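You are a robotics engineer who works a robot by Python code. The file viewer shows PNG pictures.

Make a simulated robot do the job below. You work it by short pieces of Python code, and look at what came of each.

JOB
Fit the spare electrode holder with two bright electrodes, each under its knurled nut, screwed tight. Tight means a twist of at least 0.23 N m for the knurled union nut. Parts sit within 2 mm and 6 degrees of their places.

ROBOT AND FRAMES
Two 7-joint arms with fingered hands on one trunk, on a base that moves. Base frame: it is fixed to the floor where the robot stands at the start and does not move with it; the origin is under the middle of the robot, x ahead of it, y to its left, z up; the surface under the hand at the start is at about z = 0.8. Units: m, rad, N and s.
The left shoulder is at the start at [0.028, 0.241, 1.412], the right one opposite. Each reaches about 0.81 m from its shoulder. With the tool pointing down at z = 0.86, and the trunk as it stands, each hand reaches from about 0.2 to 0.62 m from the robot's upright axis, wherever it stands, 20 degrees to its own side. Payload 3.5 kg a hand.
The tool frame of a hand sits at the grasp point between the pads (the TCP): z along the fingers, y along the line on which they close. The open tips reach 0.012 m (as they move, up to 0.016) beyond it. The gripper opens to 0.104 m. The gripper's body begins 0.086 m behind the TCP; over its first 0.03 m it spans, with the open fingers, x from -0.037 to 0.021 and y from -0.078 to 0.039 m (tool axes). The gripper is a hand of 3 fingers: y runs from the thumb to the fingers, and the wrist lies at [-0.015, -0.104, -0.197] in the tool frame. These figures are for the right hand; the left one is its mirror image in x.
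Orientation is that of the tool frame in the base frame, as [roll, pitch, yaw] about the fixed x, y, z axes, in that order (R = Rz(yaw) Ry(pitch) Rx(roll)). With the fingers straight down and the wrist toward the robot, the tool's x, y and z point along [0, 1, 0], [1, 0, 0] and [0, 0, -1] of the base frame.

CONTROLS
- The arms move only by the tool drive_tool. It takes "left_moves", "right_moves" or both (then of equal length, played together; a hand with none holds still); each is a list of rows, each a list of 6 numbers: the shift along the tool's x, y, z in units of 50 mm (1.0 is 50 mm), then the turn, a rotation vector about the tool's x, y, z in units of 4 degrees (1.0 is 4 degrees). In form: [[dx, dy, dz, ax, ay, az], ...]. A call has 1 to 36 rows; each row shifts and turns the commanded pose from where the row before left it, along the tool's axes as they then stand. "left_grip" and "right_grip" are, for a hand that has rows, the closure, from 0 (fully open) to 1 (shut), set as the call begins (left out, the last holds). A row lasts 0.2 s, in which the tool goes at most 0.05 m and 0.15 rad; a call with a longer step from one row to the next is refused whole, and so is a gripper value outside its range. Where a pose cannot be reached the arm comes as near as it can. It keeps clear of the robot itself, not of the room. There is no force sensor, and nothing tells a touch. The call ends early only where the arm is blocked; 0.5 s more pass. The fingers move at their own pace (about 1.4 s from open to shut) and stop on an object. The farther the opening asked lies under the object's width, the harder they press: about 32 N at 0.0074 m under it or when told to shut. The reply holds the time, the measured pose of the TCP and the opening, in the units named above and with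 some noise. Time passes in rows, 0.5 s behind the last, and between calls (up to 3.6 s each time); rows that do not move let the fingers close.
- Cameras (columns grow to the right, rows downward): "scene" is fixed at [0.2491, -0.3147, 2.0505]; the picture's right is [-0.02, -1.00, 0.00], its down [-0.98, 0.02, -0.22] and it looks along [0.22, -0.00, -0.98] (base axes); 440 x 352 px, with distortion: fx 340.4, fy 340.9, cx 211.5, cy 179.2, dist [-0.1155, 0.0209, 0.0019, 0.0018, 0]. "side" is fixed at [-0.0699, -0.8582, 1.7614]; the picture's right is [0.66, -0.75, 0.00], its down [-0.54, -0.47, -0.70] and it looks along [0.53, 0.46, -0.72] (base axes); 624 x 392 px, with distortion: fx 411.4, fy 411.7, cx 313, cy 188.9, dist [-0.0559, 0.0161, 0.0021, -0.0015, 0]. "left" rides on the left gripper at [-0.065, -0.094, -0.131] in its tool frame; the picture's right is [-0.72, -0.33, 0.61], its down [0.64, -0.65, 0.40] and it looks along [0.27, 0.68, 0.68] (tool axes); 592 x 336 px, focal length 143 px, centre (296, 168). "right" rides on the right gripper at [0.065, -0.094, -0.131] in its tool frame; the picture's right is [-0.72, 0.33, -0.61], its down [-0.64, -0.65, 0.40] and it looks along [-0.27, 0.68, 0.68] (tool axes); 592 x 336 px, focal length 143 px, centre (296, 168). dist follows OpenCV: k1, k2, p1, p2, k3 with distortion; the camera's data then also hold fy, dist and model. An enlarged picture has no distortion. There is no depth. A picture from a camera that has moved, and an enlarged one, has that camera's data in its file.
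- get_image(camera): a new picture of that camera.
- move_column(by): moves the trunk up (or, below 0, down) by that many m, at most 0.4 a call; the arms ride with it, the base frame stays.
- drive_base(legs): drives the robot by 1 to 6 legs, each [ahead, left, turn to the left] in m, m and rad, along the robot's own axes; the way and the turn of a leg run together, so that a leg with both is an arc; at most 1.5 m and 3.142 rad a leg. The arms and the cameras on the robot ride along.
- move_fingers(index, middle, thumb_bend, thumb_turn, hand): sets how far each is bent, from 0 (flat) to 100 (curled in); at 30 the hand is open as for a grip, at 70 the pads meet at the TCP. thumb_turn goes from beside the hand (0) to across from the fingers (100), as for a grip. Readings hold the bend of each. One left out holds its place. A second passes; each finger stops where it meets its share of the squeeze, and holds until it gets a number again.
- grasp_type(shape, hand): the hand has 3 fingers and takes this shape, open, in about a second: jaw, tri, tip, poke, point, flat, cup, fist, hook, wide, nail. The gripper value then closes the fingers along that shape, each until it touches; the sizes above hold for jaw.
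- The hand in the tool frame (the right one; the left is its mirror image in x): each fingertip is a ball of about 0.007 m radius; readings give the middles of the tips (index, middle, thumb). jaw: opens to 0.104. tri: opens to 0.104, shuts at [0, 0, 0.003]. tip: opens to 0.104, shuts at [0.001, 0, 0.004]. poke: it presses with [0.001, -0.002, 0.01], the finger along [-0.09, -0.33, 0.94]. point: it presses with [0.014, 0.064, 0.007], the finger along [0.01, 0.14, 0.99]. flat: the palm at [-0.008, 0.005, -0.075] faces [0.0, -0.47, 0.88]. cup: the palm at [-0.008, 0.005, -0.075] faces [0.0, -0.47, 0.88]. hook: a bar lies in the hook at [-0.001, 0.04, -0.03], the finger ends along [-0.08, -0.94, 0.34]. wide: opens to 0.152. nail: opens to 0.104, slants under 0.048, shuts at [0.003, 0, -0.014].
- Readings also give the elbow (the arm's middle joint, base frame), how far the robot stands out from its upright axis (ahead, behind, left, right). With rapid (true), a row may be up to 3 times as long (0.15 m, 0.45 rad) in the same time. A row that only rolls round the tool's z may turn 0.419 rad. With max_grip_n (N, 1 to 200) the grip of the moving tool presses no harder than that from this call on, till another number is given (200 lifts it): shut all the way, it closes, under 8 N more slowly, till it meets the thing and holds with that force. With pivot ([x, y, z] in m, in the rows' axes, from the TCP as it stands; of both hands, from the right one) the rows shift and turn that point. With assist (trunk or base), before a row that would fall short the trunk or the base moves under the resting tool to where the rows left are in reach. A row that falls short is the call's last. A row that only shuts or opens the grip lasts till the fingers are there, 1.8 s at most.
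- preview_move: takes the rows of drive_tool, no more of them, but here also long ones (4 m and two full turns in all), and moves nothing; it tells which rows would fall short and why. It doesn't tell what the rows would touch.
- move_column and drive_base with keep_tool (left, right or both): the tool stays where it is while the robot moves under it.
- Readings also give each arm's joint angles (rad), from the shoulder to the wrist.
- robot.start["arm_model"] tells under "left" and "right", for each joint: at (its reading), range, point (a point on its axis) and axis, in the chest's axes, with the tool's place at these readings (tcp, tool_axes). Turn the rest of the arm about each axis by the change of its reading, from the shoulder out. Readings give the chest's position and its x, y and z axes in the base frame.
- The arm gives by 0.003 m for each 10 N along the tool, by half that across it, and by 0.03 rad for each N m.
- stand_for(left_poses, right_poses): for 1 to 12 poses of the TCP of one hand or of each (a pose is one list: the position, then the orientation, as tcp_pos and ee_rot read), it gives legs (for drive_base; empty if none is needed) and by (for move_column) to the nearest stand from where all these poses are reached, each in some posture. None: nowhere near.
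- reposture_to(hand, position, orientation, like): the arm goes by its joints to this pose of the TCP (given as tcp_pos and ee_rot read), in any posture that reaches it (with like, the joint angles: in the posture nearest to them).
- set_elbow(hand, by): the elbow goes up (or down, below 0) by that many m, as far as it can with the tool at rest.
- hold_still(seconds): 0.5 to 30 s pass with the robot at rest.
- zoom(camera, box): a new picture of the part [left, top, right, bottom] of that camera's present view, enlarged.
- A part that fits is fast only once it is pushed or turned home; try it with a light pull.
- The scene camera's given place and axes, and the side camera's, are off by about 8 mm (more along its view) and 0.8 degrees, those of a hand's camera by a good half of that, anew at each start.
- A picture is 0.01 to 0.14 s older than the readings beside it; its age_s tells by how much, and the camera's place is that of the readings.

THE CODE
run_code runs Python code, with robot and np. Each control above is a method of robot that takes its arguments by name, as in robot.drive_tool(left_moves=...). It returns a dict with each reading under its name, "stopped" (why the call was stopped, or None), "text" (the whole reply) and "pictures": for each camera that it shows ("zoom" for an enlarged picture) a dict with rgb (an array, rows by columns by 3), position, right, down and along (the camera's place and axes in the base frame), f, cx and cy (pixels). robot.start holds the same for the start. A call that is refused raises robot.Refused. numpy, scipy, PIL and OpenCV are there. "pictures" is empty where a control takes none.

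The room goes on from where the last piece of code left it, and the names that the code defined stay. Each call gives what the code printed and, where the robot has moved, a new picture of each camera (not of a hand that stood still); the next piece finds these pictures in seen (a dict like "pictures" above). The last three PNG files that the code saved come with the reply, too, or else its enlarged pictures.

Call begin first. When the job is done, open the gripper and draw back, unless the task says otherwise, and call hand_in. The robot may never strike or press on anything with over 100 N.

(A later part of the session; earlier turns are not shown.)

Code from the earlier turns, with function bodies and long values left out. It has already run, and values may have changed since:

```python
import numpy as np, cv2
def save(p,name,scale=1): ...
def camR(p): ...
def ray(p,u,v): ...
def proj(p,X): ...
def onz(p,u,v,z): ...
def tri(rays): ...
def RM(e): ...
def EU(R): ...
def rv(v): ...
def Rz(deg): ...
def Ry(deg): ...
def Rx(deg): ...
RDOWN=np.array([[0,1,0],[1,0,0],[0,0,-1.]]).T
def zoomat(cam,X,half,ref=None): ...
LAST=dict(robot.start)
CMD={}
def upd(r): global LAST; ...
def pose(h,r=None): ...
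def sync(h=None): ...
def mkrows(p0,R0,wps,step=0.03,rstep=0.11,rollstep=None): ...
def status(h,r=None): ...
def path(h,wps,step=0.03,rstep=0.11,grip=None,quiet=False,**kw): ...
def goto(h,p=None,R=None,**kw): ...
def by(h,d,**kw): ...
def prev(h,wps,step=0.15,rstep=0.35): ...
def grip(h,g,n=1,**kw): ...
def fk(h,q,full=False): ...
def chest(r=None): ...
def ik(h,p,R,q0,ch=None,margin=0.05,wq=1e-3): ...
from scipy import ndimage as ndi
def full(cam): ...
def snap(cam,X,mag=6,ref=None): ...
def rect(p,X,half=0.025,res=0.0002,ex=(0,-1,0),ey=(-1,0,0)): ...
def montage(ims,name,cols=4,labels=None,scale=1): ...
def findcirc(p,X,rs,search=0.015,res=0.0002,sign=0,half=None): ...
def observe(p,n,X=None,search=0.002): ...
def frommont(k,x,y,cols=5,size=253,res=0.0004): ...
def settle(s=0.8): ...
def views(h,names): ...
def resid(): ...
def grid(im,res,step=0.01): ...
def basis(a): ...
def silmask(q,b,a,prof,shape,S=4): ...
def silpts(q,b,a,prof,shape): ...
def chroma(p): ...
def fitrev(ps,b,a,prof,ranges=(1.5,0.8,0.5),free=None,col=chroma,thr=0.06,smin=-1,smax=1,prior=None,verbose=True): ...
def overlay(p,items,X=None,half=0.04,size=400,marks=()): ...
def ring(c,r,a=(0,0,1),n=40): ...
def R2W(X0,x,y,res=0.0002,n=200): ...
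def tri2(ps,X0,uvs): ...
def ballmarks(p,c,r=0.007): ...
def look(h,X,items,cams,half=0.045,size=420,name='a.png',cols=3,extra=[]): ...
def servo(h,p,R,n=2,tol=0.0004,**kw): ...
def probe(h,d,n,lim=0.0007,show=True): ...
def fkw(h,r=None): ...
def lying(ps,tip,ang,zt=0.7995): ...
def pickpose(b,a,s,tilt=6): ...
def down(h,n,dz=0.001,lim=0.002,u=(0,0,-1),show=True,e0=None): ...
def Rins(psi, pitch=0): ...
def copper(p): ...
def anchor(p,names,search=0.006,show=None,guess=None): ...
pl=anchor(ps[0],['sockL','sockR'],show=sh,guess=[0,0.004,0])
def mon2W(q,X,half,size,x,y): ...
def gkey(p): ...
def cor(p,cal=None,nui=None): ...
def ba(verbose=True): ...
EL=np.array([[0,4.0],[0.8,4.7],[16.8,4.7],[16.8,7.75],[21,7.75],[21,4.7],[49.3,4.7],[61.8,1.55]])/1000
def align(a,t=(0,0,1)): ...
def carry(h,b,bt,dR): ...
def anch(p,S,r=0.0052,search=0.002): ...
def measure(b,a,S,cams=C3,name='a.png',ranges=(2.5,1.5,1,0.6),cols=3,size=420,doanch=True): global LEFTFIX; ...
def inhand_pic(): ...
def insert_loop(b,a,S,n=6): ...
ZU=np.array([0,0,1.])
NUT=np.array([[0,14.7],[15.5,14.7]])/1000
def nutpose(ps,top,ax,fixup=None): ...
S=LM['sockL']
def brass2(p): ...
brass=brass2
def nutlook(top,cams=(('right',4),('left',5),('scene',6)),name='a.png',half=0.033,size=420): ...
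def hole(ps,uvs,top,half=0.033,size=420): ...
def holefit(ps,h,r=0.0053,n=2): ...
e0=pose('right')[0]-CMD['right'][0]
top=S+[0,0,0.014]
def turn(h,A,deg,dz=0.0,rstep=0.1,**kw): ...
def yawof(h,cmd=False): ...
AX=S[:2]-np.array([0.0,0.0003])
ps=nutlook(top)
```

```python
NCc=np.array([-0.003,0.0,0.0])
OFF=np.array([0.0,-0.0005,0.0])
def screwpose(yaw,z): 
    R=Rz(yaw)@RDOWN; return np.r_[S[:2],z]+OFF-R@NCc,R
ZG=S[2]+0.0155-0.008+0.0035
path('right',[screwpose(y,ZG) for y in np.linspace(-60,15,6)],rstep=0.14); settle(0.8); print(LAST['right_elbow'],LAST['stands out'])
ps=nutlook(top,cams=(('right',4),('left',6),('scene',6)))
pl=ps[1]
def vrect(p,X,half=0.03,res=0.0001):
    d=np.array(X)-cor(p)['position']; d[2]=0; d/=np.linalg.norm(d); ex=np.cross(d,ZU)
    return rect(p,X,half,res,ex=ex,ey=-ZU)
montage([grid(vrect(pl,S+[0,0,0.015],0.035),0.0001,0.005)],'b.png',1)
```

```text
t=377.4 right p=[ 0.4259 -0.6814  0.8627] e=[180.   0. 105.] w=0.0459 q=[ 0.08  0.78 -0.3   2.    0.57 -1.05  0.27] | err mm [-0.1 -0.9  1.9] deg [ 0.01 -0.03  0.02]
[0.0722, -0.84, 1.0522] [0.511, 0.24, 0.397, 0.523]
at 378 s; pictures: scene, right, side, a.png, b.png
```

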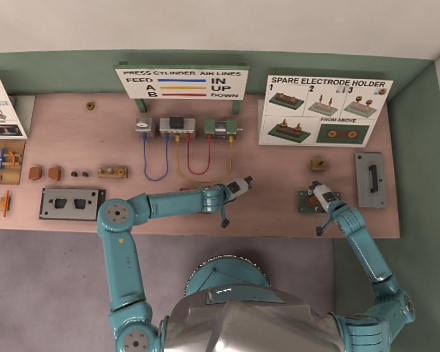

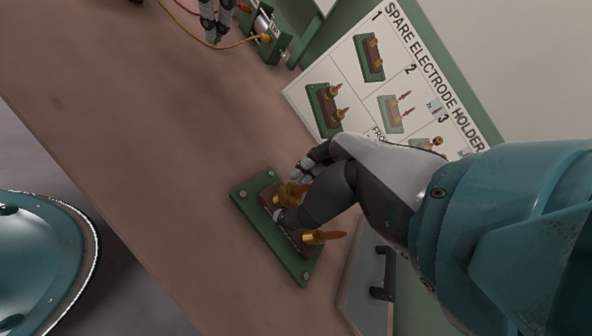

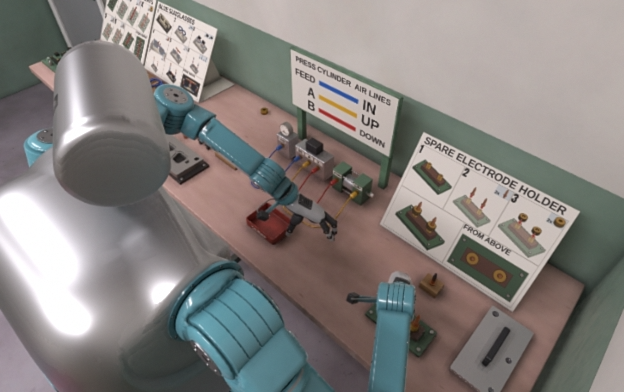

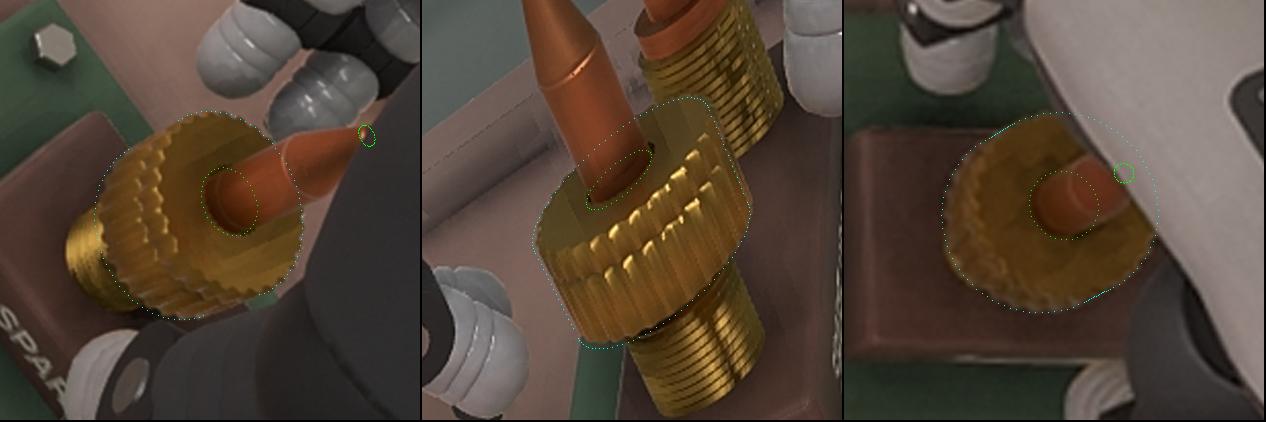

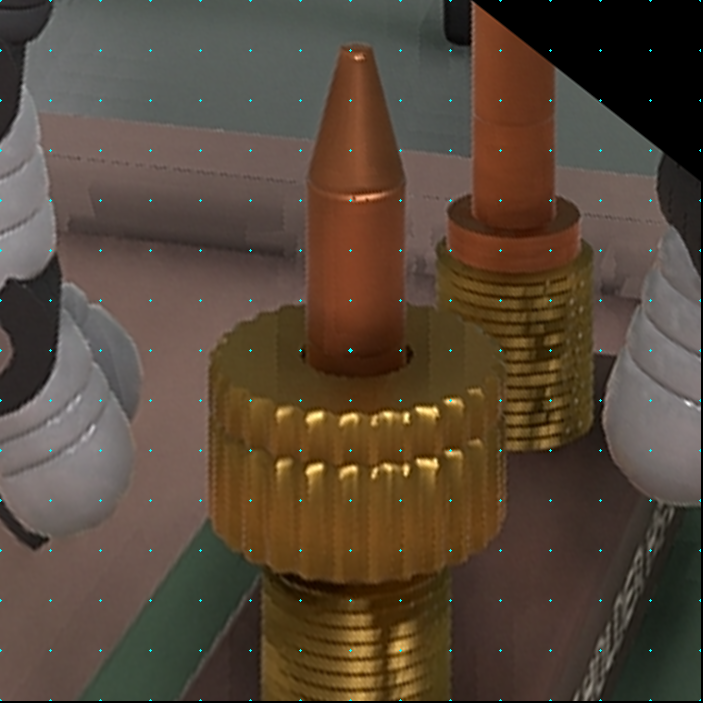

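```python
def heights(S,zguess,show=None):
    p=snap('left',S+[0,0,0.015],mag=6); q=dict(cor(p))
    d=S-q['position']; d[2]=0; d/=np.linalg.norm(d)
    pri=lambda b,a: np.r_[a[:2]*3000,np.dot(b-S,d)*30000]
    eb,ea,_=fitrev([q],S+[0,0,-0.0169],ZU,EL,ranges=(2.5,1.2,0.6),col=copper,thr=0.05,smin=0.04,prior=pri,verbose=False)
    q['position']=q['position']-(eb-(S+[0,0,-0.0169]))
    nb,na,_=fitrev([q],S+[0,0,zguess-0.0155],ZU,NUT,ranges=(1.5,1.0,0.6),col=brass,thr=0.05,prior=pri,verbose=False)
    z=nb[2]+0.0155-S[2]
    im=vrect(q,S+[0,0,0.015],0.033,0.0002)
    if show is not None:
        im=grid(im,0.0002,0.005); cv2.putText(im,f'{z*1000:.2f}',(4,16),cv2.FONT_HERSHEY_SIMPLEX,0.55,(255,255,0),1,cv2.LINE_AA); show.append(im)
    return z,q
def stroke(zt,y0=40,y1=-65,force=20,press=0.0012,rstep=0.12,verbose=True):
    zg=S[2]+zt-0.008+0.003
    ya=yawof('right',True)
    n=max(1,int(abs(y0-ya)/15)); path('right',[screwpose(y,zg) for y in np.linspace(ya,y0,n+1)[1:]],rstep=0.14,quiet=True)
    if LAST['stands out'][3]>0.57 or LAST['right_elbow'][2]>1.13: print('elbow',LAST['right_elbow'],LAST['stands out']); upd(robot.set_elbow(hand='right',by=-0.06))
    r=upd(robot.drive_tool(right_moves=[[0]*6]*3,right_grip=1.0,max_grip_n=force)); w0=r['right_width']
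    A=S[:2]+OFF[:2]
    if press: by('right',[0,0,-press],quiet=True)
    r=turn('right',A,y1-y0,dz=-0.0005*abs(y1-y0)/105,rstep=rstep,quiet=True)
    if verbose: print('  grip w',w0,'->',r['right_width'],'yaw',round(yawof('right'),1),'err mm',((pose('right')[0]-CMD['right'][0])*1000).round(1),'tips',np.array(r['right_fingertips'])[:,0].round(4),r['stopped'])
    upd(robot.drive_tool(right_moves=[[0]*6]*2,right_grip=0.57))
    path('right',[screwpose(y,zg) for y in np.linspace(y1,10,6)[1:]],rstep=0.14,quiet=True); settle(0.5)
    return r
sh=[]; zt,q=heights(S,0.0145,sh); print(zt)
for k in range(3):
    r=stroke(zt); zt,q=heights(S,zt-0.0004,sh); print('top mm',round(zt*1000,2),LAST['right_elbow'],LAST['stands out'])
    if r['stopped']: break
montage(sh,'a.png',4)
```

```text
0.014028298996598187
  grip w 0.019 -> 0.0171 yaw -65.0 err mm [0.7 1.4 1.7] tips [ 0.0061 -0.0121  0.0008] None
top mm 13.61 [0.0711, -0.8328, 1.0459] [0.511, 0.24, 0.397, 0.514]
  grip w 0.0195 -> 0.0185 yaw -64.7 err mm [-1.8  2.4  2.6] tips [ 0.0064 -0.0112  0.0007] None
top mm 13.16 [0.0704, -0.8375, 1.0423] [0.511, 0.24, 0.397, 0.518]
  grip w 0.0183 -> 0.0179 yaw -64.6 err mm [-0.7  3.4  2.2] tips [ 0.0057 -0.0109  0.0014] None
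top mm 12.74 [0.0705, -0.8344, 1.046] [0.511, 0.24, 0.397, 0.518]
at 414 s; pictures: scene, right, side, a.png
```

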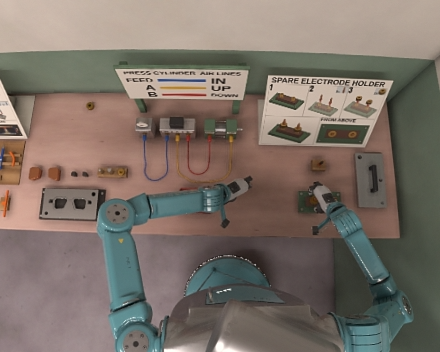

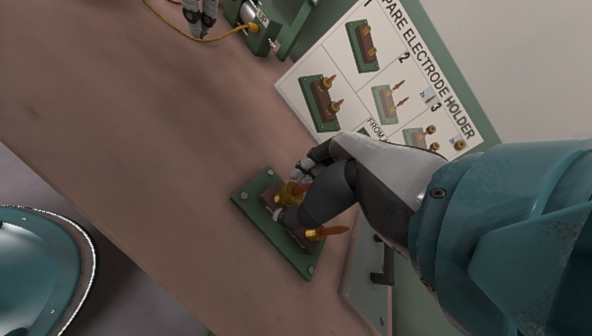

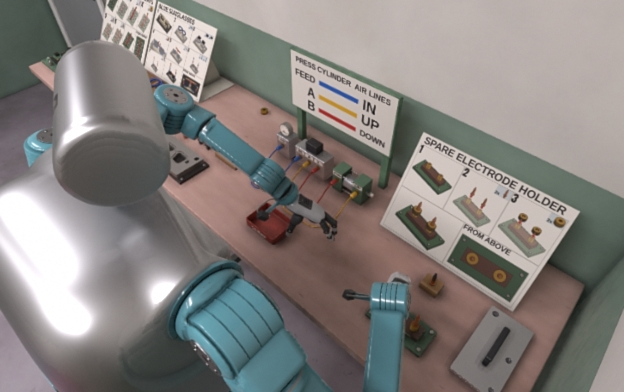

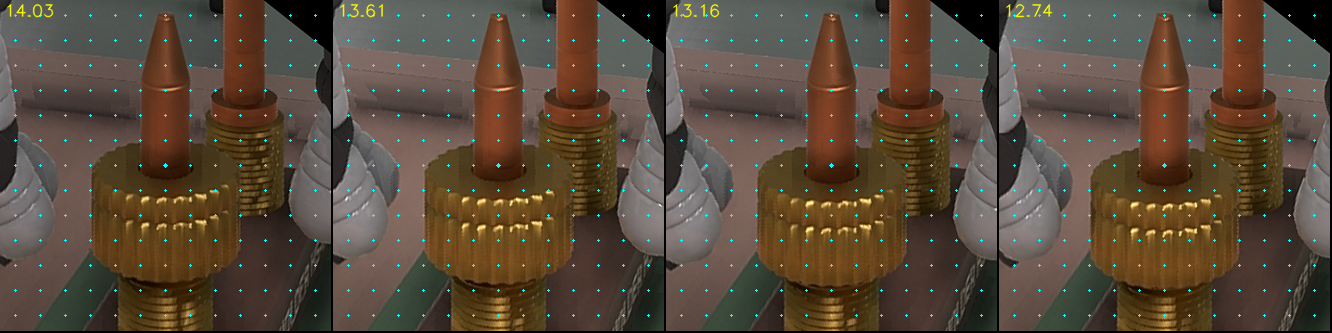

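```python
sh=[]
for k in range(10):
    zo=zt; r=stroke(zt,force=12,press=0.0006); zt,q=heights(S,zt-0.0003,sh); print('top mm',round(zt*1000,2),LAST['right_elbow'],LAST['stands out'])
    if r['stopped'] or zo-zt<0.00028: break
montage(sh[-4:],'a.png',4)
```

```text
grip w 0.0218 -> 0.0214 yaw -64.3 err mm [-0.2  2.5  2.4] tips [ 0.006  -0.0124  0.0019] None
top mm 12.32 [0.0721, -0.8382, 1.0508] [0.511, 0.24, 0.397, 0.522]
  grip w 0.0234 -> 0.0227 yaw -64.6 err mm [-2.1  3.6  2.6] tips [ 0.0067 -0.0099  0.0013] None
top mm 11.78 [0.0747, -0.8424, 1.0536] [0.511, 0.24, 0.397, 0.527]
  grip w 0.0197 -> 0.0187 yaw -64.5 err mm [-1.5  3.9  3.6] tips [ 0.0066 -0.0108  0.0022] None
top mm 11.38 [0.0743, -0.8418, 1.0537] [0.511, 0.24, 0.397, 0.527]
  grip w 0.0216 -> 0.021 yaw -63.9 err mm [0.4 5.6 3.2] tips [ 0.0064 -0.0108  0.0024] None
top mm 11.0 [0.0746, -0.8483, 1.0583] [0.511, 0.24, 0.397, 0.531]
  grip w 0.0199 -> 0.0219 yaw -63.8 err mm [-0.3  5.7  4.5] tips [ 0.0073 -0.0097  0.0055] None
top mm 10.47 [0.0752, -0.851, 1.0611] [0.511, 0.24, 0.397, 0.534]
  grip w 0.0237 -> 0.0225 yaw -64.0 err mm [-1.2  4.4  5.1] tips [ 0.0079 -0.0106  0.0027] None
top mm 10.1 [0.0754, -0.8531, 1.0658] [0.511, 0.24, 0.397, 0.537]
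  grip w 0.021 -> 0.0171 yaw -63.9 err mm [-0.5  6.6  5.5] tips [ 0.0074 -0.011   0.0069] None
top mm 9.57 [0.0801, -0.8551, 1.0676] [0.511, 0.24, 0.397, 0.54]
  grip w 0.0205 -> 0.0213 yaw -64.0 err mm [-4.4  5.6  6.3] tips [ 0.0062 -0.0119  0.0028] None
top mm 9.17 [0.0778, -0.8571, 1.0692] [0.511, 0.24, 0.397, 0.542]
  grip w 0.0152 -> 0.0125 yaw -62.8 err mm [ 2.8 12.4  6.1] tips [ 0.0073 -0.0101  0.0009] None
top mm 8.59 [0.0818, -0.8608, 1.0731] [0.511, 0.24, 0.397, 0.544]
  grip w 0.0196 -> 0.0165 yaw -62.7 err mm [ 3.1 12.6  6.9] tips [ 0.0067 -0.0108  0.0029] None
top mm 8.5 [0.0786, -0.862, 1.0729] [0.511, 0.24, 0.397, 0.546]
at 537 s; pictures: scene, right, side, a.png
```

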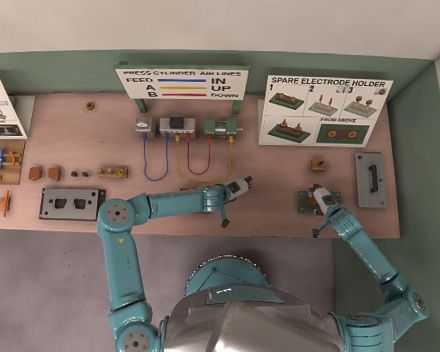

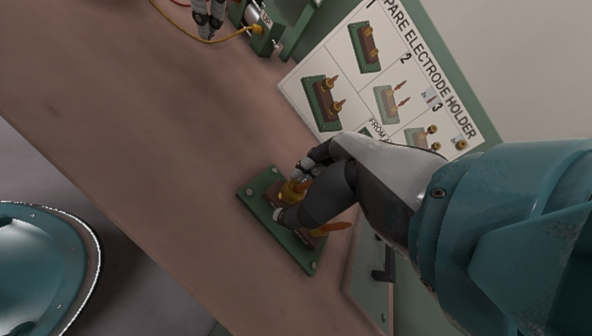

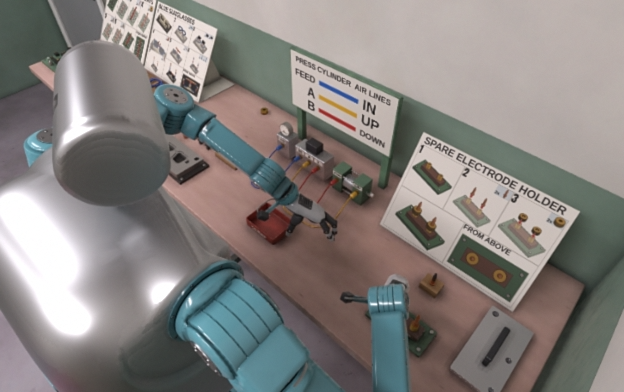

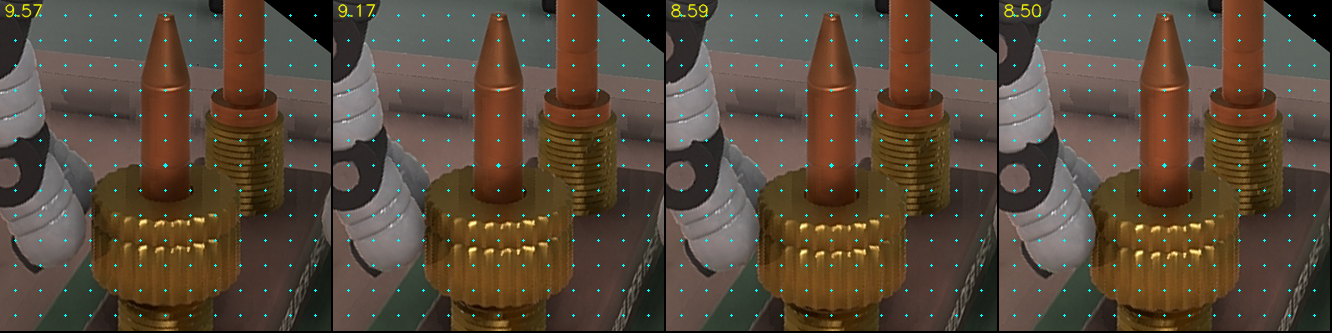

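```python
status('right'); print(LAST['right_fingertips'])
sync('right')
zg=S[2]+zt-0.008+0.003
servo('right',*screwpose(10,zg),n=3,step=0.003)
top=S+[0,0,zt]
ps=nutlook(top,cams=(('right',4),('left',6),('scene',6)),half=0.04)
```

```text
t=537.3 right p=[ 0.4162 -0.6794  0.8587] e=[180.    0.1 100.7] w=0.0463 q=[ 0.12  0.9  -0.45  2.04  0.48 -1.    0.54] | err mm [-10.    1.1   5.3] deg [-0.11 -0.05  0.67]
[[0.0062, 0.0301, 0.004], [-0.0109, 0.0306, 0.0043], [-0.0003, -0.0298, 0.0024]]
servo right: p=[ 0.4269 -0.6812  0.8526] miss mm [ 0.7 -0.7 -0.7] deg [-0.12  0.    0.1 ] q=[ 0.15  0.87 -0.47  1.98  0.49 -0.99  0.52]
at 541 s; pictures: scene, right, side, a.png
```

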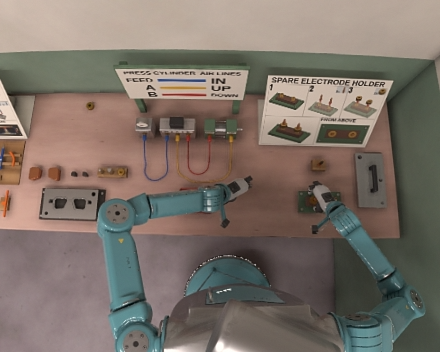

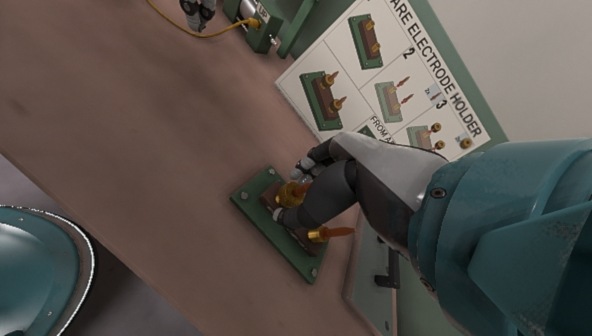

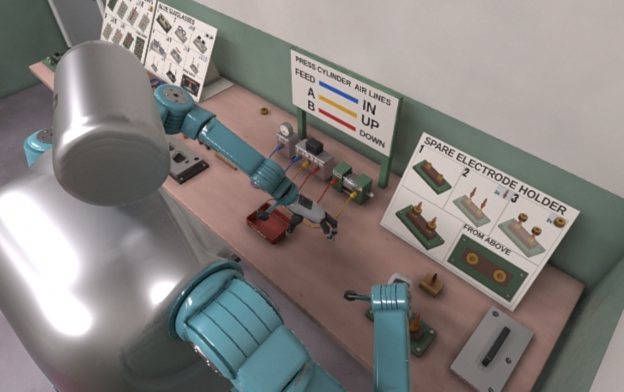

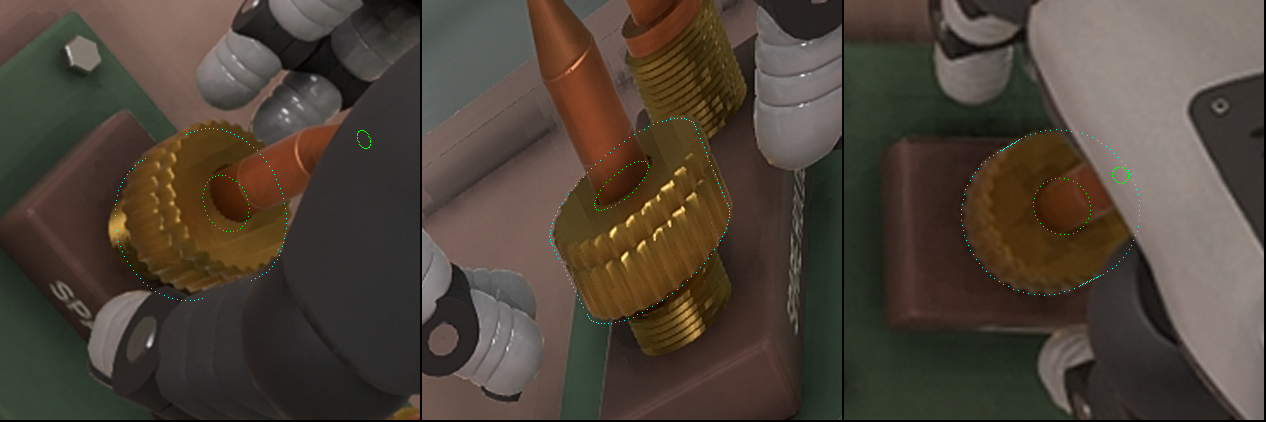

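```python
def unwrap(q,S,zt,half=55):
    d=np.array(q['position'])-S; a0=np.arctan2(d[1],d[0]); th=a0+np.radians(np.arange(-half,half+0.01,0.25)); zz=S[2]+zt-np.arange(-0.003,0.0175,0.0001)
    T,Z=np.meshgrid(th,zz); P=np.stack([S[0]+0.0146*np.cos(T),S[1]+0.0146*np.sin(T),Z],-1)
    uv=proj(q,P.reshape(-1,3)).reshape(T.shape+(2,)).astype(np.float32)
    return cv2.remap(np.ascontiguousarray(q['rgb']).astype(np.uint8),uv[...,0],uv[...,1],cv2.INTER_CUBIC)
def knurl(S,zt,N=30):
    z,q=heights(S,zt); u=unwrap(q,S,zt); g=u.astype(float).sum(-1); ang=np.arange(-55,55.01,0.25)
    s=np.log(g[110:165]+20).mean(0); s=s-ndi.uniform_filter1d(s,48); w=np.exp(-(ang/28)**2)
    c=(s*w*np.exp(-1j*np.radians(ang)*N)).sum(); return -np.degrees(np.angle(c))/N,abs(c),u,z,s
ph,amp,u,z,s=knurl(S,zt)
ang=np.arange(-55,55.01,0.25); w=np.exp(-(ang/35)**2)
print([(N,round(abs((s*w*np.exp(-1j*np.radians(ang)*N)).sum()),1)) for N in range(20,42,2)])
save(u,'a.png',2)
```

```text
[(20, np.float64(0.3)), (22, np.float64(0.1)), (24, np.float64(1.6)), (26, np.float64(3.9)), (28, np.float64(4.2)), (30, np.float64(2.5)), (32, np.float64(1.3)), (34, np.float64(1.0)), (36, np.float64(0.3)), (38, np.float64(0.7)), (40, np.float64(0.6))]
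at 541 s; pictures: a.png
```

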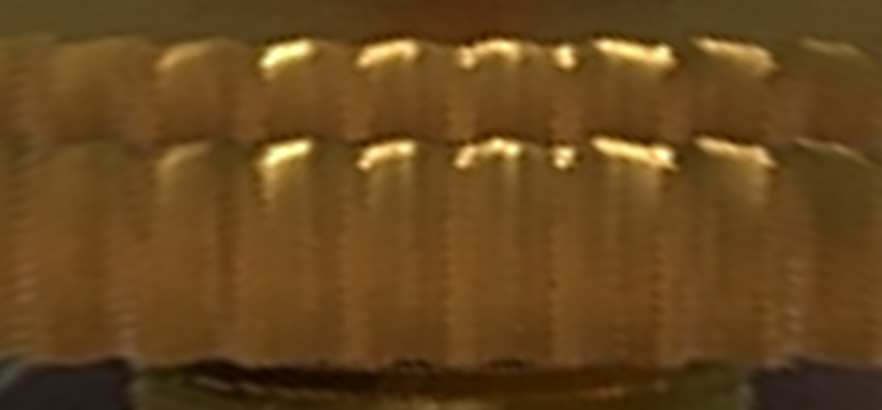

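```python
def tighten(zt,force,y0=28,n=10,step=4,name='a.png'):
    zg=S[2]+zt-0.008+0.003
    ya=yawof('right'); sync('right')
    path('right',[screwpose(y,zg) for y in np.linspace(ya,y0,max(2,int(abs(y0-ya)/15)+1))[1:]],rstep=0.14,quiet=True); settle(0.5)
    servo('right',*screwpose(y0,zg),n=2,step=0.003)
    ey0=yawof('right')-yawof('right',True); A=S[:2]+OFF[:2]-(pose('right')[0]-CMD['right'][0])[:2]
    ph0,amp,u,z,_=knurl(S,zt,27); us=[u]; tot=0
    upd(robot.drive_tool(right_moves=[[0]*6]*4,right_grip=1.0,max_grip_n=force)); settle(0.5)
    for i in range(n+1):
        if i: turn('right',A,-step,quiet=True); settle(0.5)
        ph,amp,u,z,_=knurl(S,zt,27); d=(ph-ph0+6.667-0.0)%13.333-6.667; ph0=ph; tot+=d; us.append(u)
        print(f"cmd {-step*i:4d} nut {tot:6.1f} amp {amp:4.1f} z {z*1000:5.2f} wrist lag {yawof('right')-yawof('right',True)-ey0:5.2f} w {LAST['right_width']} err",((pose('right')[0]-CMD['right'][0])*1000).round(1),np.array(LAST['right_fingertips'])[:,0].round(4))
    montage(us,name,3)
    return tot
def release():
    upd(robot.drive_tool(right_moves=[[0]*6]*3,right_grip=0.57)); settle(0.5)
tighten(zt,12)
```

```text
servo right: p=[ 0.424  -0.6812  0.8527] miss mm [-1.3 -0.4 -0.6] deg [ 0.09 -0.05  0.32] q=[ 0.24  0.99 -0.57  1.91  0.82 -0.82  0.13]
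cmd    0 nut    0.9 amp  5.6 z  8.37 wrist lag -0.46 w 0.0218 err [-0.4 -0.7 -1. ] [ 0.0071 -0.011   0.0002]
cmd   -4 nut    0.8 amp  4.4 z  8.37 wrist lag -0.18 w 0.0226 err [-0.7 -0.7 -1.3] [ 0.0053 -0.011  -0.0011]
cmd   -8 nut    0.8 amp  4.0 z  8.42 wrist lag -0.19 w 0.0225 err [-0.8 -0.9 -1.4] [ 0.0059 -0.011  -0.0012]
cmd  -12 nut    0.2 amp  3.9 z  8.51 wrist lag -0.20 w 0.0226 err [-1.  -1.1 -1.4] [ 0.0059 -0.011  -0.0016]
cmd  -16 nut    0.3 amp  3.5 z  8.51 wrist lag -0.10 w 0.0222 err [-0.3  1.  -0.7] [ 0.0046 -0.011   0.0051]
cmd  -20 nut    0.2 amp  3.6 z  8.59 wrist lag -0.45 w 0.0226 err [-0.5  0.6 -0.2] [ 0.0062 -0.011   0.0032]
cmd  -24 nut    0.2 amp  3.7 z  8.53 wrist lag -0.35 w 0.0209 err [-0.5  2.6 -0.1] [ 0.0062 -0.011   0.0008]
cmd  -28 nut   -0.0 amp  3.8 z  8.49 wrist lag -0.48 w 0.0211 err [-0.3  2.7 -0.7] [ 0.0062 -0.0111 -0.0007]
cmd  -32 nut   -0.3 amp  3.7 z  8.55 wrist lag -0.14 w 0.0221 err [-0.2  3.  -0.8] [ 0.0058 -0.0111 -0.0007]
cmd  -36 nut   -0.9 amp  2.6 z  8.54 wrist lag -0.33 w 0.0221 err [-0.4  2.8 -1.8] [ 0.0058 -0.0111 -0.0009]
cmd  -40 nut   -0.7 amp  2.4 z  8.53 wrist lag  0.07 w 0.0216 err [-0.1  2.8 -1.6] [ 0.0058 -0.0111 -0.0018]
at 558 s; pictures: scene, right, side, a.png
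```

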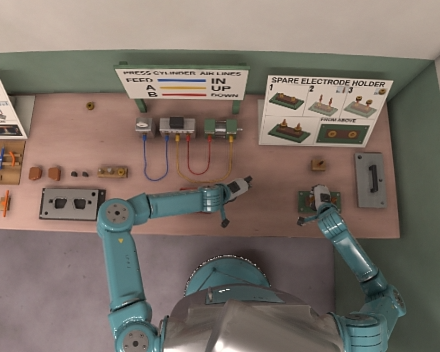

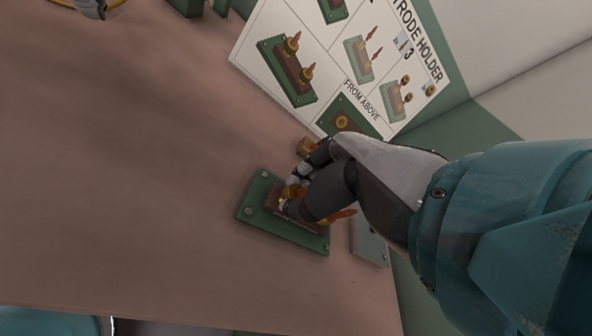

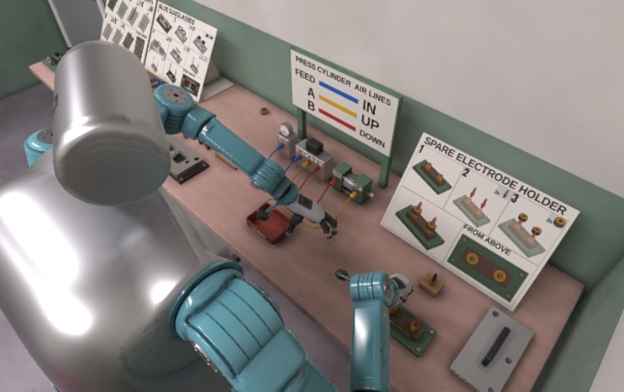

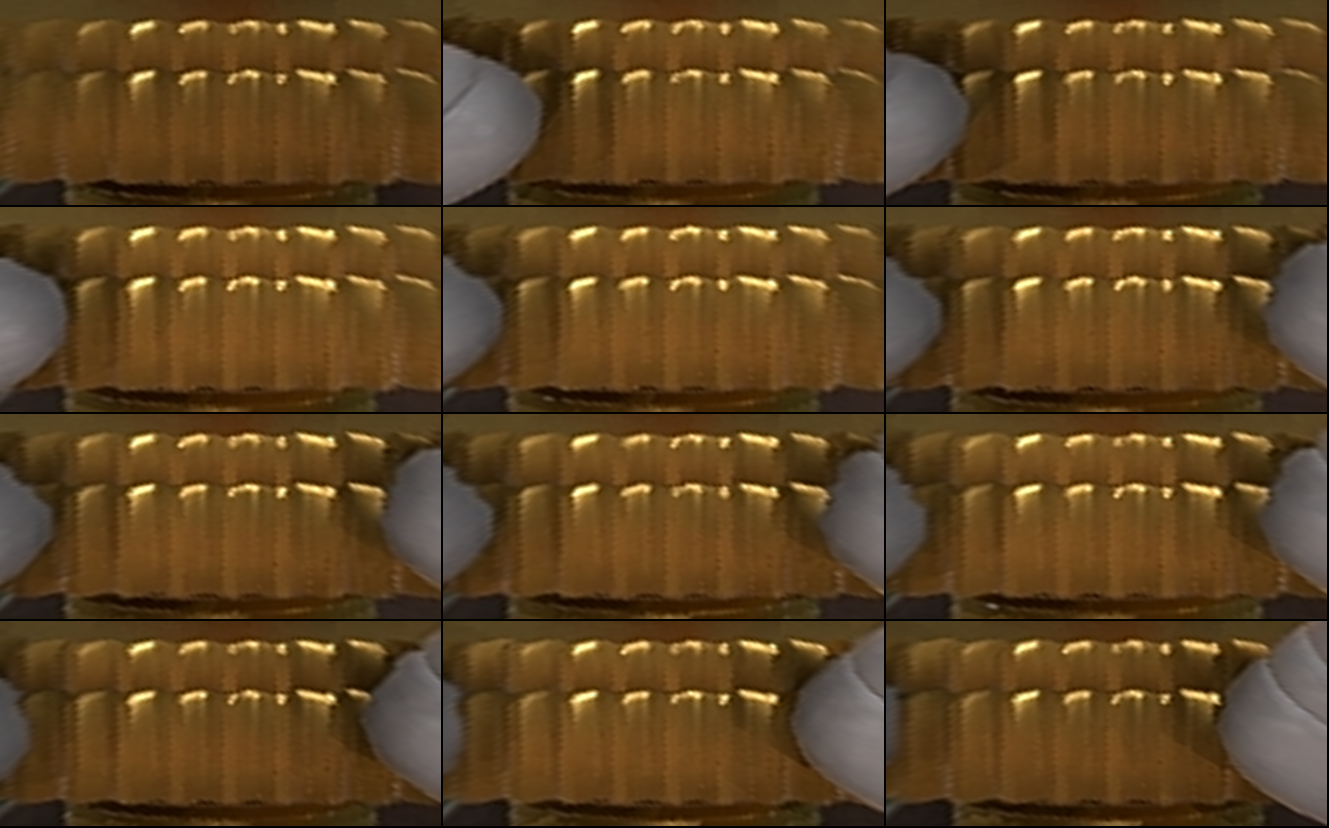

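```python
release(); print('free lag',yawof('right')-yawof('right',True)); zt=0.0085
tighten(zt,22)
```

```text
free lag 0.09553119211808436
servo right: p=[ 0.4244 -0.6808  0.8543] miss mm [-0.9 -0.   1. ] deg [ 0.34  0.22 -0.03] q=[ 0.25  1.   -0.58  1.91  0.84 -0.81  0.14]
cmd    0 nut    0.6 amp  4.5 z  8.39 wrist lag  0.00 w 0.0221 err [0.9 0.8 1.5] [ 0.0053 -0.011   0.0006]
cmd   -4 nut    0.6 amp  3.8 z  8.22 wrist lag -0.18 w 0.0218 err [0.8 0.6 1.3] [ 0.0056 -0.0111 -0.001 ]
cmd   -8 nut    0.3 amp  3.7 z  8.33 wrist lag  0.15 w 0.021 err [-0.1  1.7  0.6] [ 0.0046 -0.0121 -0.003 ]
cmd  -12 nut   -0.2 amp  4.0 z  8.13 wrist lag  0.37 w 0.0208 err [-0.   1.7  0.6] [ 0.007  -0.0121 -0.003 ]
cmd  -16 nut   -1.1 amp  4.0 z  8.04 wrist lag  0.53 w 0.0204 err [ 0.6 -0.7  1.1] [ 0.007  -0.0121 -0.003 ]
cmd  -20 nut   -5.5 amp  3.7 z  8.41 wrist lag  0.41 w 0.0202 err [ 0.4 -1.   0.9] [ 0.007  -0.0109 -0.0002]
cmd  -24 nut   -9.8 amp  3.6 z  8.38 wrist lag  0.62 w 0.0202 err [ 0.5 -1.1  0.9] [ 0.007  -0.0109 -0.001 ]
cmd  -28 nut  -13.6 amp  3.6 z  8.39 wrist lag  0.32 w 0.0208 err [ 0.4 -0.3  1.2] [ 0.007  -0.0109  0.005 ]
cmd  -32 nut  -12.0 amp  3.9 z  8.55 wrist lag  0.02 w 0.0137 err [5.1 4.  1.6] [ 0.0055 -0.0112  0.0127]
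cmd  -36 nut  -11.6 amp  2.6 z  8.85 wrist lag  0.07 w 0.0133 err [5.  5.6 2.1] [ 0.0049 -0.0111  0.013 ]
cmd  -40 nut  -11.2 amp  3.7 z  8.53 wrist lag  0.17 w 0.0132 err [5.2 6.  2. ] [ 0.0049 -0.0111  0.0121]
at 578 s; pictures: scene, right, side, a.png
```

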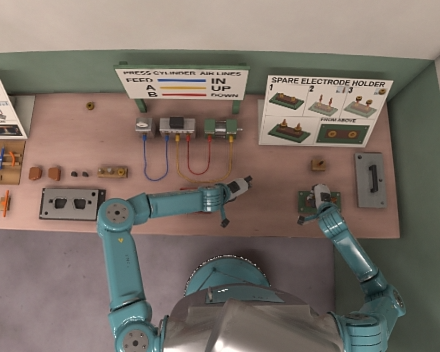

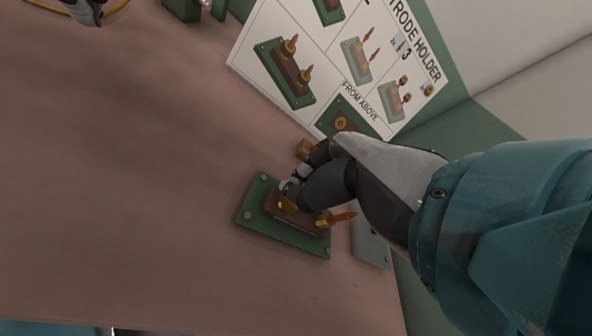

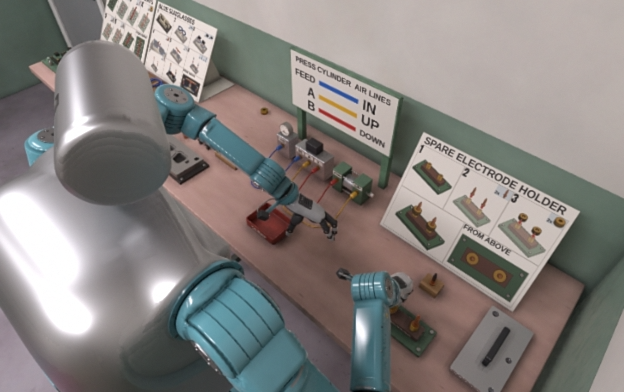

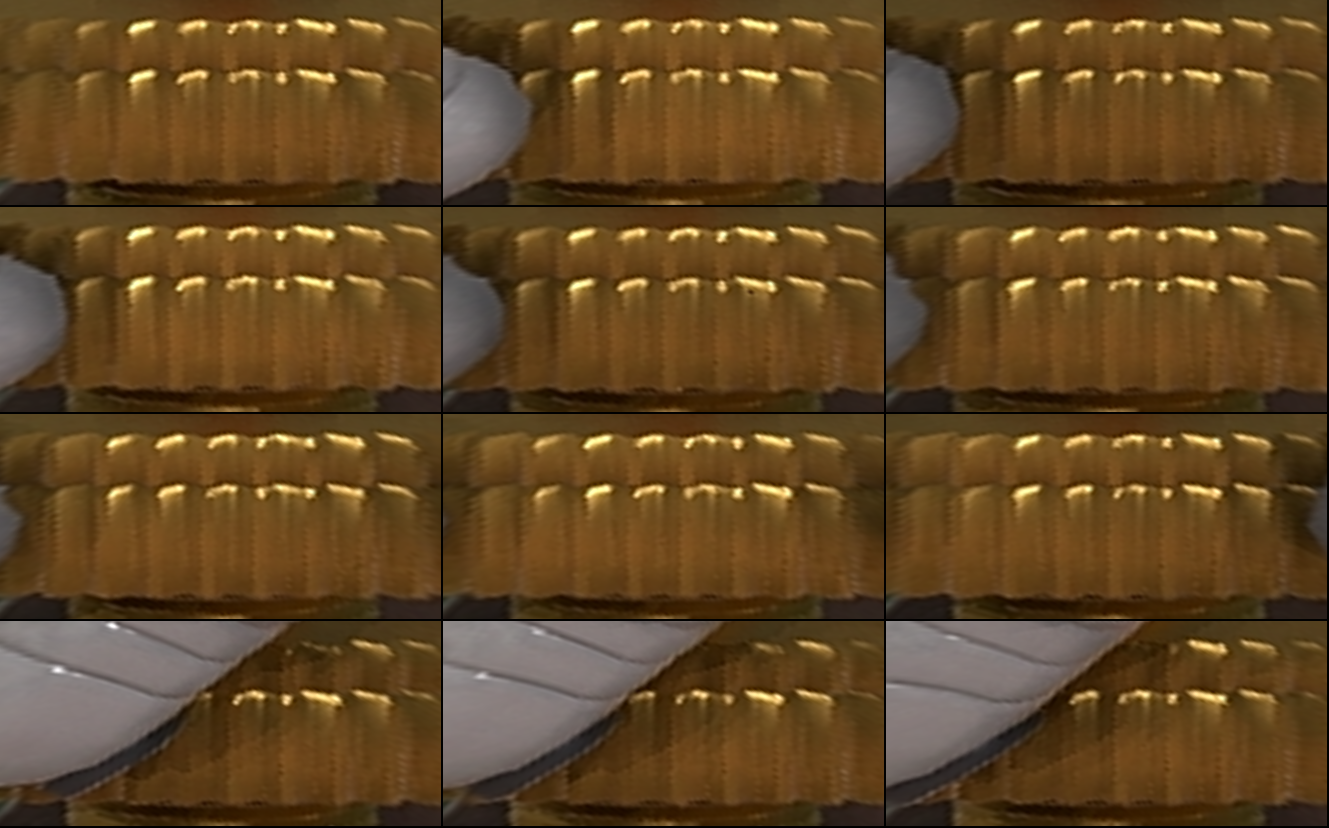

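```python
release(); status('right')
NCc=np.array([0.0,0.0,0.0])
def tighten(zt,force,y0=28,n=10,step=4,name='a.png'):
    zg=S[2]+zt-0.008+0.003
    ya=yawof('right'); sync('right'); goto('right',*screwpose(ya,zg),step=0.003,quiet=True)
    path('right',[screwpose(y,zg) for y in np.linspace(ya,y0,max(2,int(abs(y0-ya)/15)+1))[1:]],rstep=0.14,quiet=True); settle(0.5)
    servo('right',*screwpose(y0,zg),n=2,step=0.003)
    ey0=yawof('right')-yawof('right',True); e0=pose('right')[0]-CMD['right'][0]; A=S[:2]+OFF[:2]-e0[:2]
    ph0,amp,u,z,_=knurl(S,zt,27); us=[u]; tot=0
    upd(robot.drive_tool(right_moves=[[0]*6]*4,right_grip=1.0,max_grip_n=force)); settle(0.5)
    for i in range(n+1):
        if i: turn('right',A,-step,quiet=True); settle(0.5)
        ph,amp,u,z,_=knurl(S,zt,27); d=(ph-ph0+8.5)%13.333-8.5; ph0=ph; tot+=d; us.append(u); T=np.array(LAST['right_fingertips'])
        print(f"cmd {-step*i:4d} nut {tot:6.1f} amp {amp:4.1f} z {z*1000:5.2f} wrist lag {yawof('right')-yawof('right',True)-ey0:5.2f} w {LAST['right_width']} err(tool)",(CMD['right'][1].T@(pose('right')[0]-CMD['right'][0]-e0)*1000).round(1),T[:,0].round(4))
        if T[2,0]>0.0045 or LAST['right_width']<0.015: print('thumb slides'); break
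    montage(us,name,3)
    y1=yawof('right'); release(); print('spring-back of the wrist on release',round(y1-yawof('right'),2))
    ph,amp,u,z,_=knurl(S,zt,27); tot+=(ph-ph0+6.667)%13.333-6.667; print('nut after release',round(tot,1),'z',round(z*1000,2))
    return tot
tighten(zt,30,n=9)
```

```text
t=579.8 right p=[ 0.4274 -0.6794  0.8538] e=[-179.9   -0.7   77.9] w=0.0453 q=[ 0.12  0.71 -0.42  2.04  0.19 -1.26  0.87] | err mm [1.5 1.1 1.3] deg [ 0.26 -0.15 -0.02]
servo right: p=[ 0.4277 -0.6848  0.8529] miss mm [ 0.9 -1.4 -0.4] deg [ 0.19 -0.   -0.09] q=[ 0.26  1.   -0.6   1.89  0.84 -0.79  0.14]
cmd    0 nut   -1.7 amp  2.9 z  8.29 wrist lag -0.23 w 0.0134 err(tool) [-3.8  0.5  0.5] [ 0.0172 -0.0108 -0.0079]
thumb slides
spring-back of the wrist on release -0.17
nut after release -2.9 z 8.61
at 590 s; pictures: scene, right, side, a.png
```

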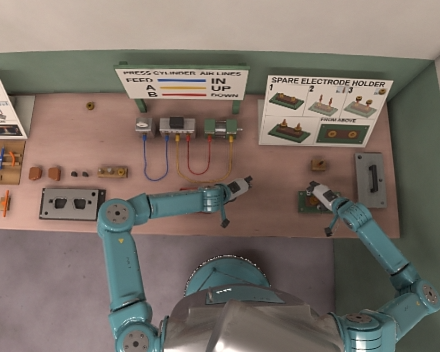

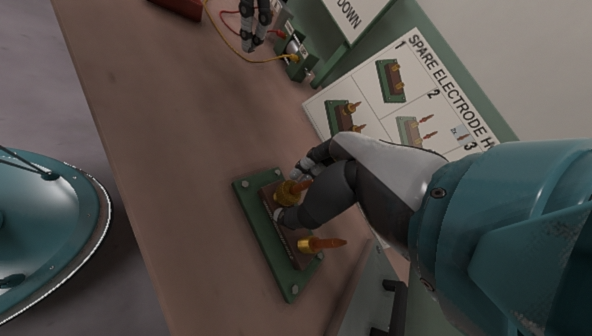

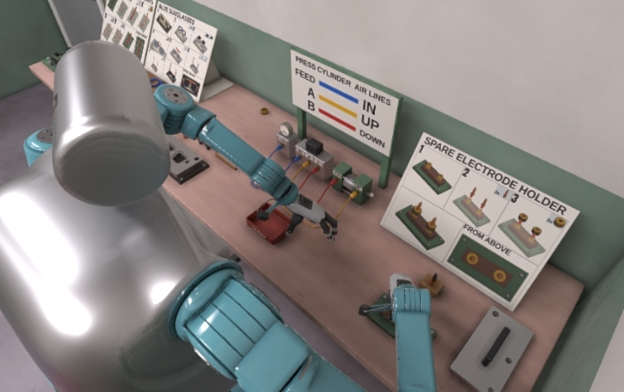

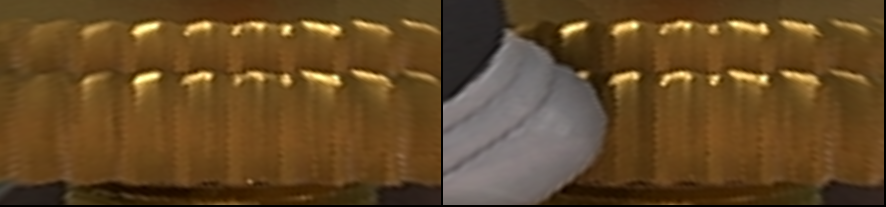

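```python
def nut_in_hand(zt,show=None):
    top=S+[0,0,zt]; q=snap('right',top-[0,0,0.005],mag=4)
    b,a,_=fitrev([q],top-ZU*0.0155,ZU,NUT,col=brass,thr=0.05,ranges=(3,2,1.2,0.7),verbose=False,prior=lambda b,a:np.r_[a[:2]*3000,(b[2]-top[2]+0.0155)*30000])
    p,R=pose('right')
    if show is not None: show.append(overlay(q,[(b,a,NUT)],half=0.035,size=400))
    return R.T@(b+a*0.0155-p)
def centre(zt,yaw,nx,n=4,show=None):
    zg=S[2]+zt-0.008+0.003
    ya=yawof('right'); sync('right'); goto('right',*screwpose(ya,zg),step=0.003,quiet=True)
    if abs(yaw-ya)>1: path('right',[screwpose(y,zg) for y in np.linspace(ya,yaw,max(2,int(abs(yaw-ya)/15)+1))[1:]],rstep=0.14,quiet=True)
    settle(0.5)
    for i in range(n):
        c=nut_in_hand(zt,show); d=c-np.array([nx,0.0003,c[2]]); dz=zg-pose('right')[0][2]
        if abs(d[0])<0.0005 and abs(d[1])<0.0012 and abs(dz)<0.001: break
        if i==n-1 or np.linalg.norm(d)>0.008: break
        by('right',pose('right')[1]@d*0.85+[0,0,dz*0.7],quiet=True,step=0.003); settle(0.5)
    print('nut in hand mm',(c*1000).round(1),'after',i,'trims'); return c
def tighten(zt,force,nx,y0=28,n=10,step=4,name='a.png'):
    sh=[]; c=centre(zt,y0,nx,show=sh)
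    ey0=yawof('right')-yawof('right',True); e0=pose('right')[0]-CMD['right'][0]; A=(CMD['right'][0]+CMD['right'][1]@c)[:2]
    ph0,amp,u,z,_=knurl(S,zt,27); us=[u]; tot=0
    upd(robot.drive_tool(right_moves=[[0]*6]*4,right_grip=1.0,max_grip_n=force)); settle(0.5)
    for i in range(n+1):
        if i: turn('right',A,-step,quiet=True); settle(0.5)
        ph,amp,u,z,_=knurl(S,zt,27); d=(ph-ph0+8.5)%13.333-8.5; ph0=ph; tot+=d; us.append(u); T=np.array(LAST['right_fingertips'])
        print(f"cmd {-step*i:4d} nut {tot:6.1f} amp {amp:4.1f} z {z*1000:5.2f} wrist lag {yawof('right')-yawof('right',True)-ey0:5.2f} w {LAST['right_width']} err(tool)",(CMD['right'][1].T@(pose('right')[0]-CMD['right'][0]-e0)*1000).round(1),T[:,0].round(4))
        if T[2,0]>0.0045 or LAST['right_width']<0.013: print('thumb slides'); break
    montage(us,name,3); save(sh[-1],'b.png')
    y1=yawof('right'); release(); print('spring-back of the wrist on release',round(y1-yawof('right'),2))
    ph,amp,u,z,_=knurl(S,zt,27); tot+=(ph-ph0+6.667)%13.333-6.667; print('nut after release',round(tot,1),'z',round(z*1000,2))
    return tot
NCc=np.array([-0.002,0,0])
tighten(zt,26,-0.002,n=10)
```

```text
nut in hand mm [-1.6 -0.1 -5.3] after 3 trims
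cmd    0 nut    0.4 amp  4.3 z  8.12 wrist lag  0.11 w 0.0181 err(tool) [ 1.1 -0.8  0.7] [ 0.0079 -0.0106  0.0003]
cmd   -4 nut   -0.5 amp  2.1 z  8.20 wrist lag  0.28 w 0.0173 err(tool) [ 0.6 -1.   0.7] [ 0.0096 -0.0106  0.0003]
cmd   -8 nut   -3.6 amp  4.1 z  8.54 wrist lag  0.49 w 0.0178 err(tool) [ 2.   0.8 -0.2] [ 0.0032 -0.0129  0.0019]
cmd  -12 nut   -3.9 amp  4.0 z  8.43 wrist lag  0.66 w 0.0174 err(tool) [ 1.5 -0.2 -0.4] [ 0.0061 -0.0109  0.0019]
cmd  -16 nut   -4.0 amp  3.6 z  8.45 wrist lag  0.76 w 0.0174 err(tool) [ 1.8 -0.5 -0.3] [ 0.0061 -0.0109 -0.0001]
cmd  -20 nut   -4.5 amp  3.7 z  8.46 wrist lag  0.69 w 0.0174 err(tool) [1.8 1.3 0.2] [ 0.0061 -0.0114 -0.0008]
cmd  -24 nut  -10.0 amp  2.9 z  8.45 wrist lag  0.68 w 0.0174 err(tool) [1.7 1.5 0.2] [ 0.0061 -0.0114  0.0001]
cmd  -28 nut  -14.0 amp  3.0 z  8.54 wrist lag  0.84 w 0.0174 err(tool) [ 1.6 -0.7  0. ] [ 0.0061 -0.0114  0.0001]
cmd  -32 nut  -18.0 amp  2.7 z  8.45 wrist lag  0.54 w 0.0177 err(tool) [ 1.1 -0.6  0.1] [ 0.0061 -0.0092  0.0011]
cmd  -36 nut  -21.9 amp  2.5 z  8.43 wrist lag  0.48 w 0.0177 err(tool) [ 1.6  0.3 -1.2] [ 0.0061 -0.0092  0.0011]
cmd  -40 nut  -26.1 amp  3.2 z  8.41 wrist lag  0.70 w 0.0179 err(tool) [ 1.5  0.3 -1.2] [ 0.0061 -0.0092  0.0024]
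spring-back of the wrist on release 0.46
nut after release -25.8 z 8.38
at 611 s; pictures: scene, right, side, a.png, b.png
```

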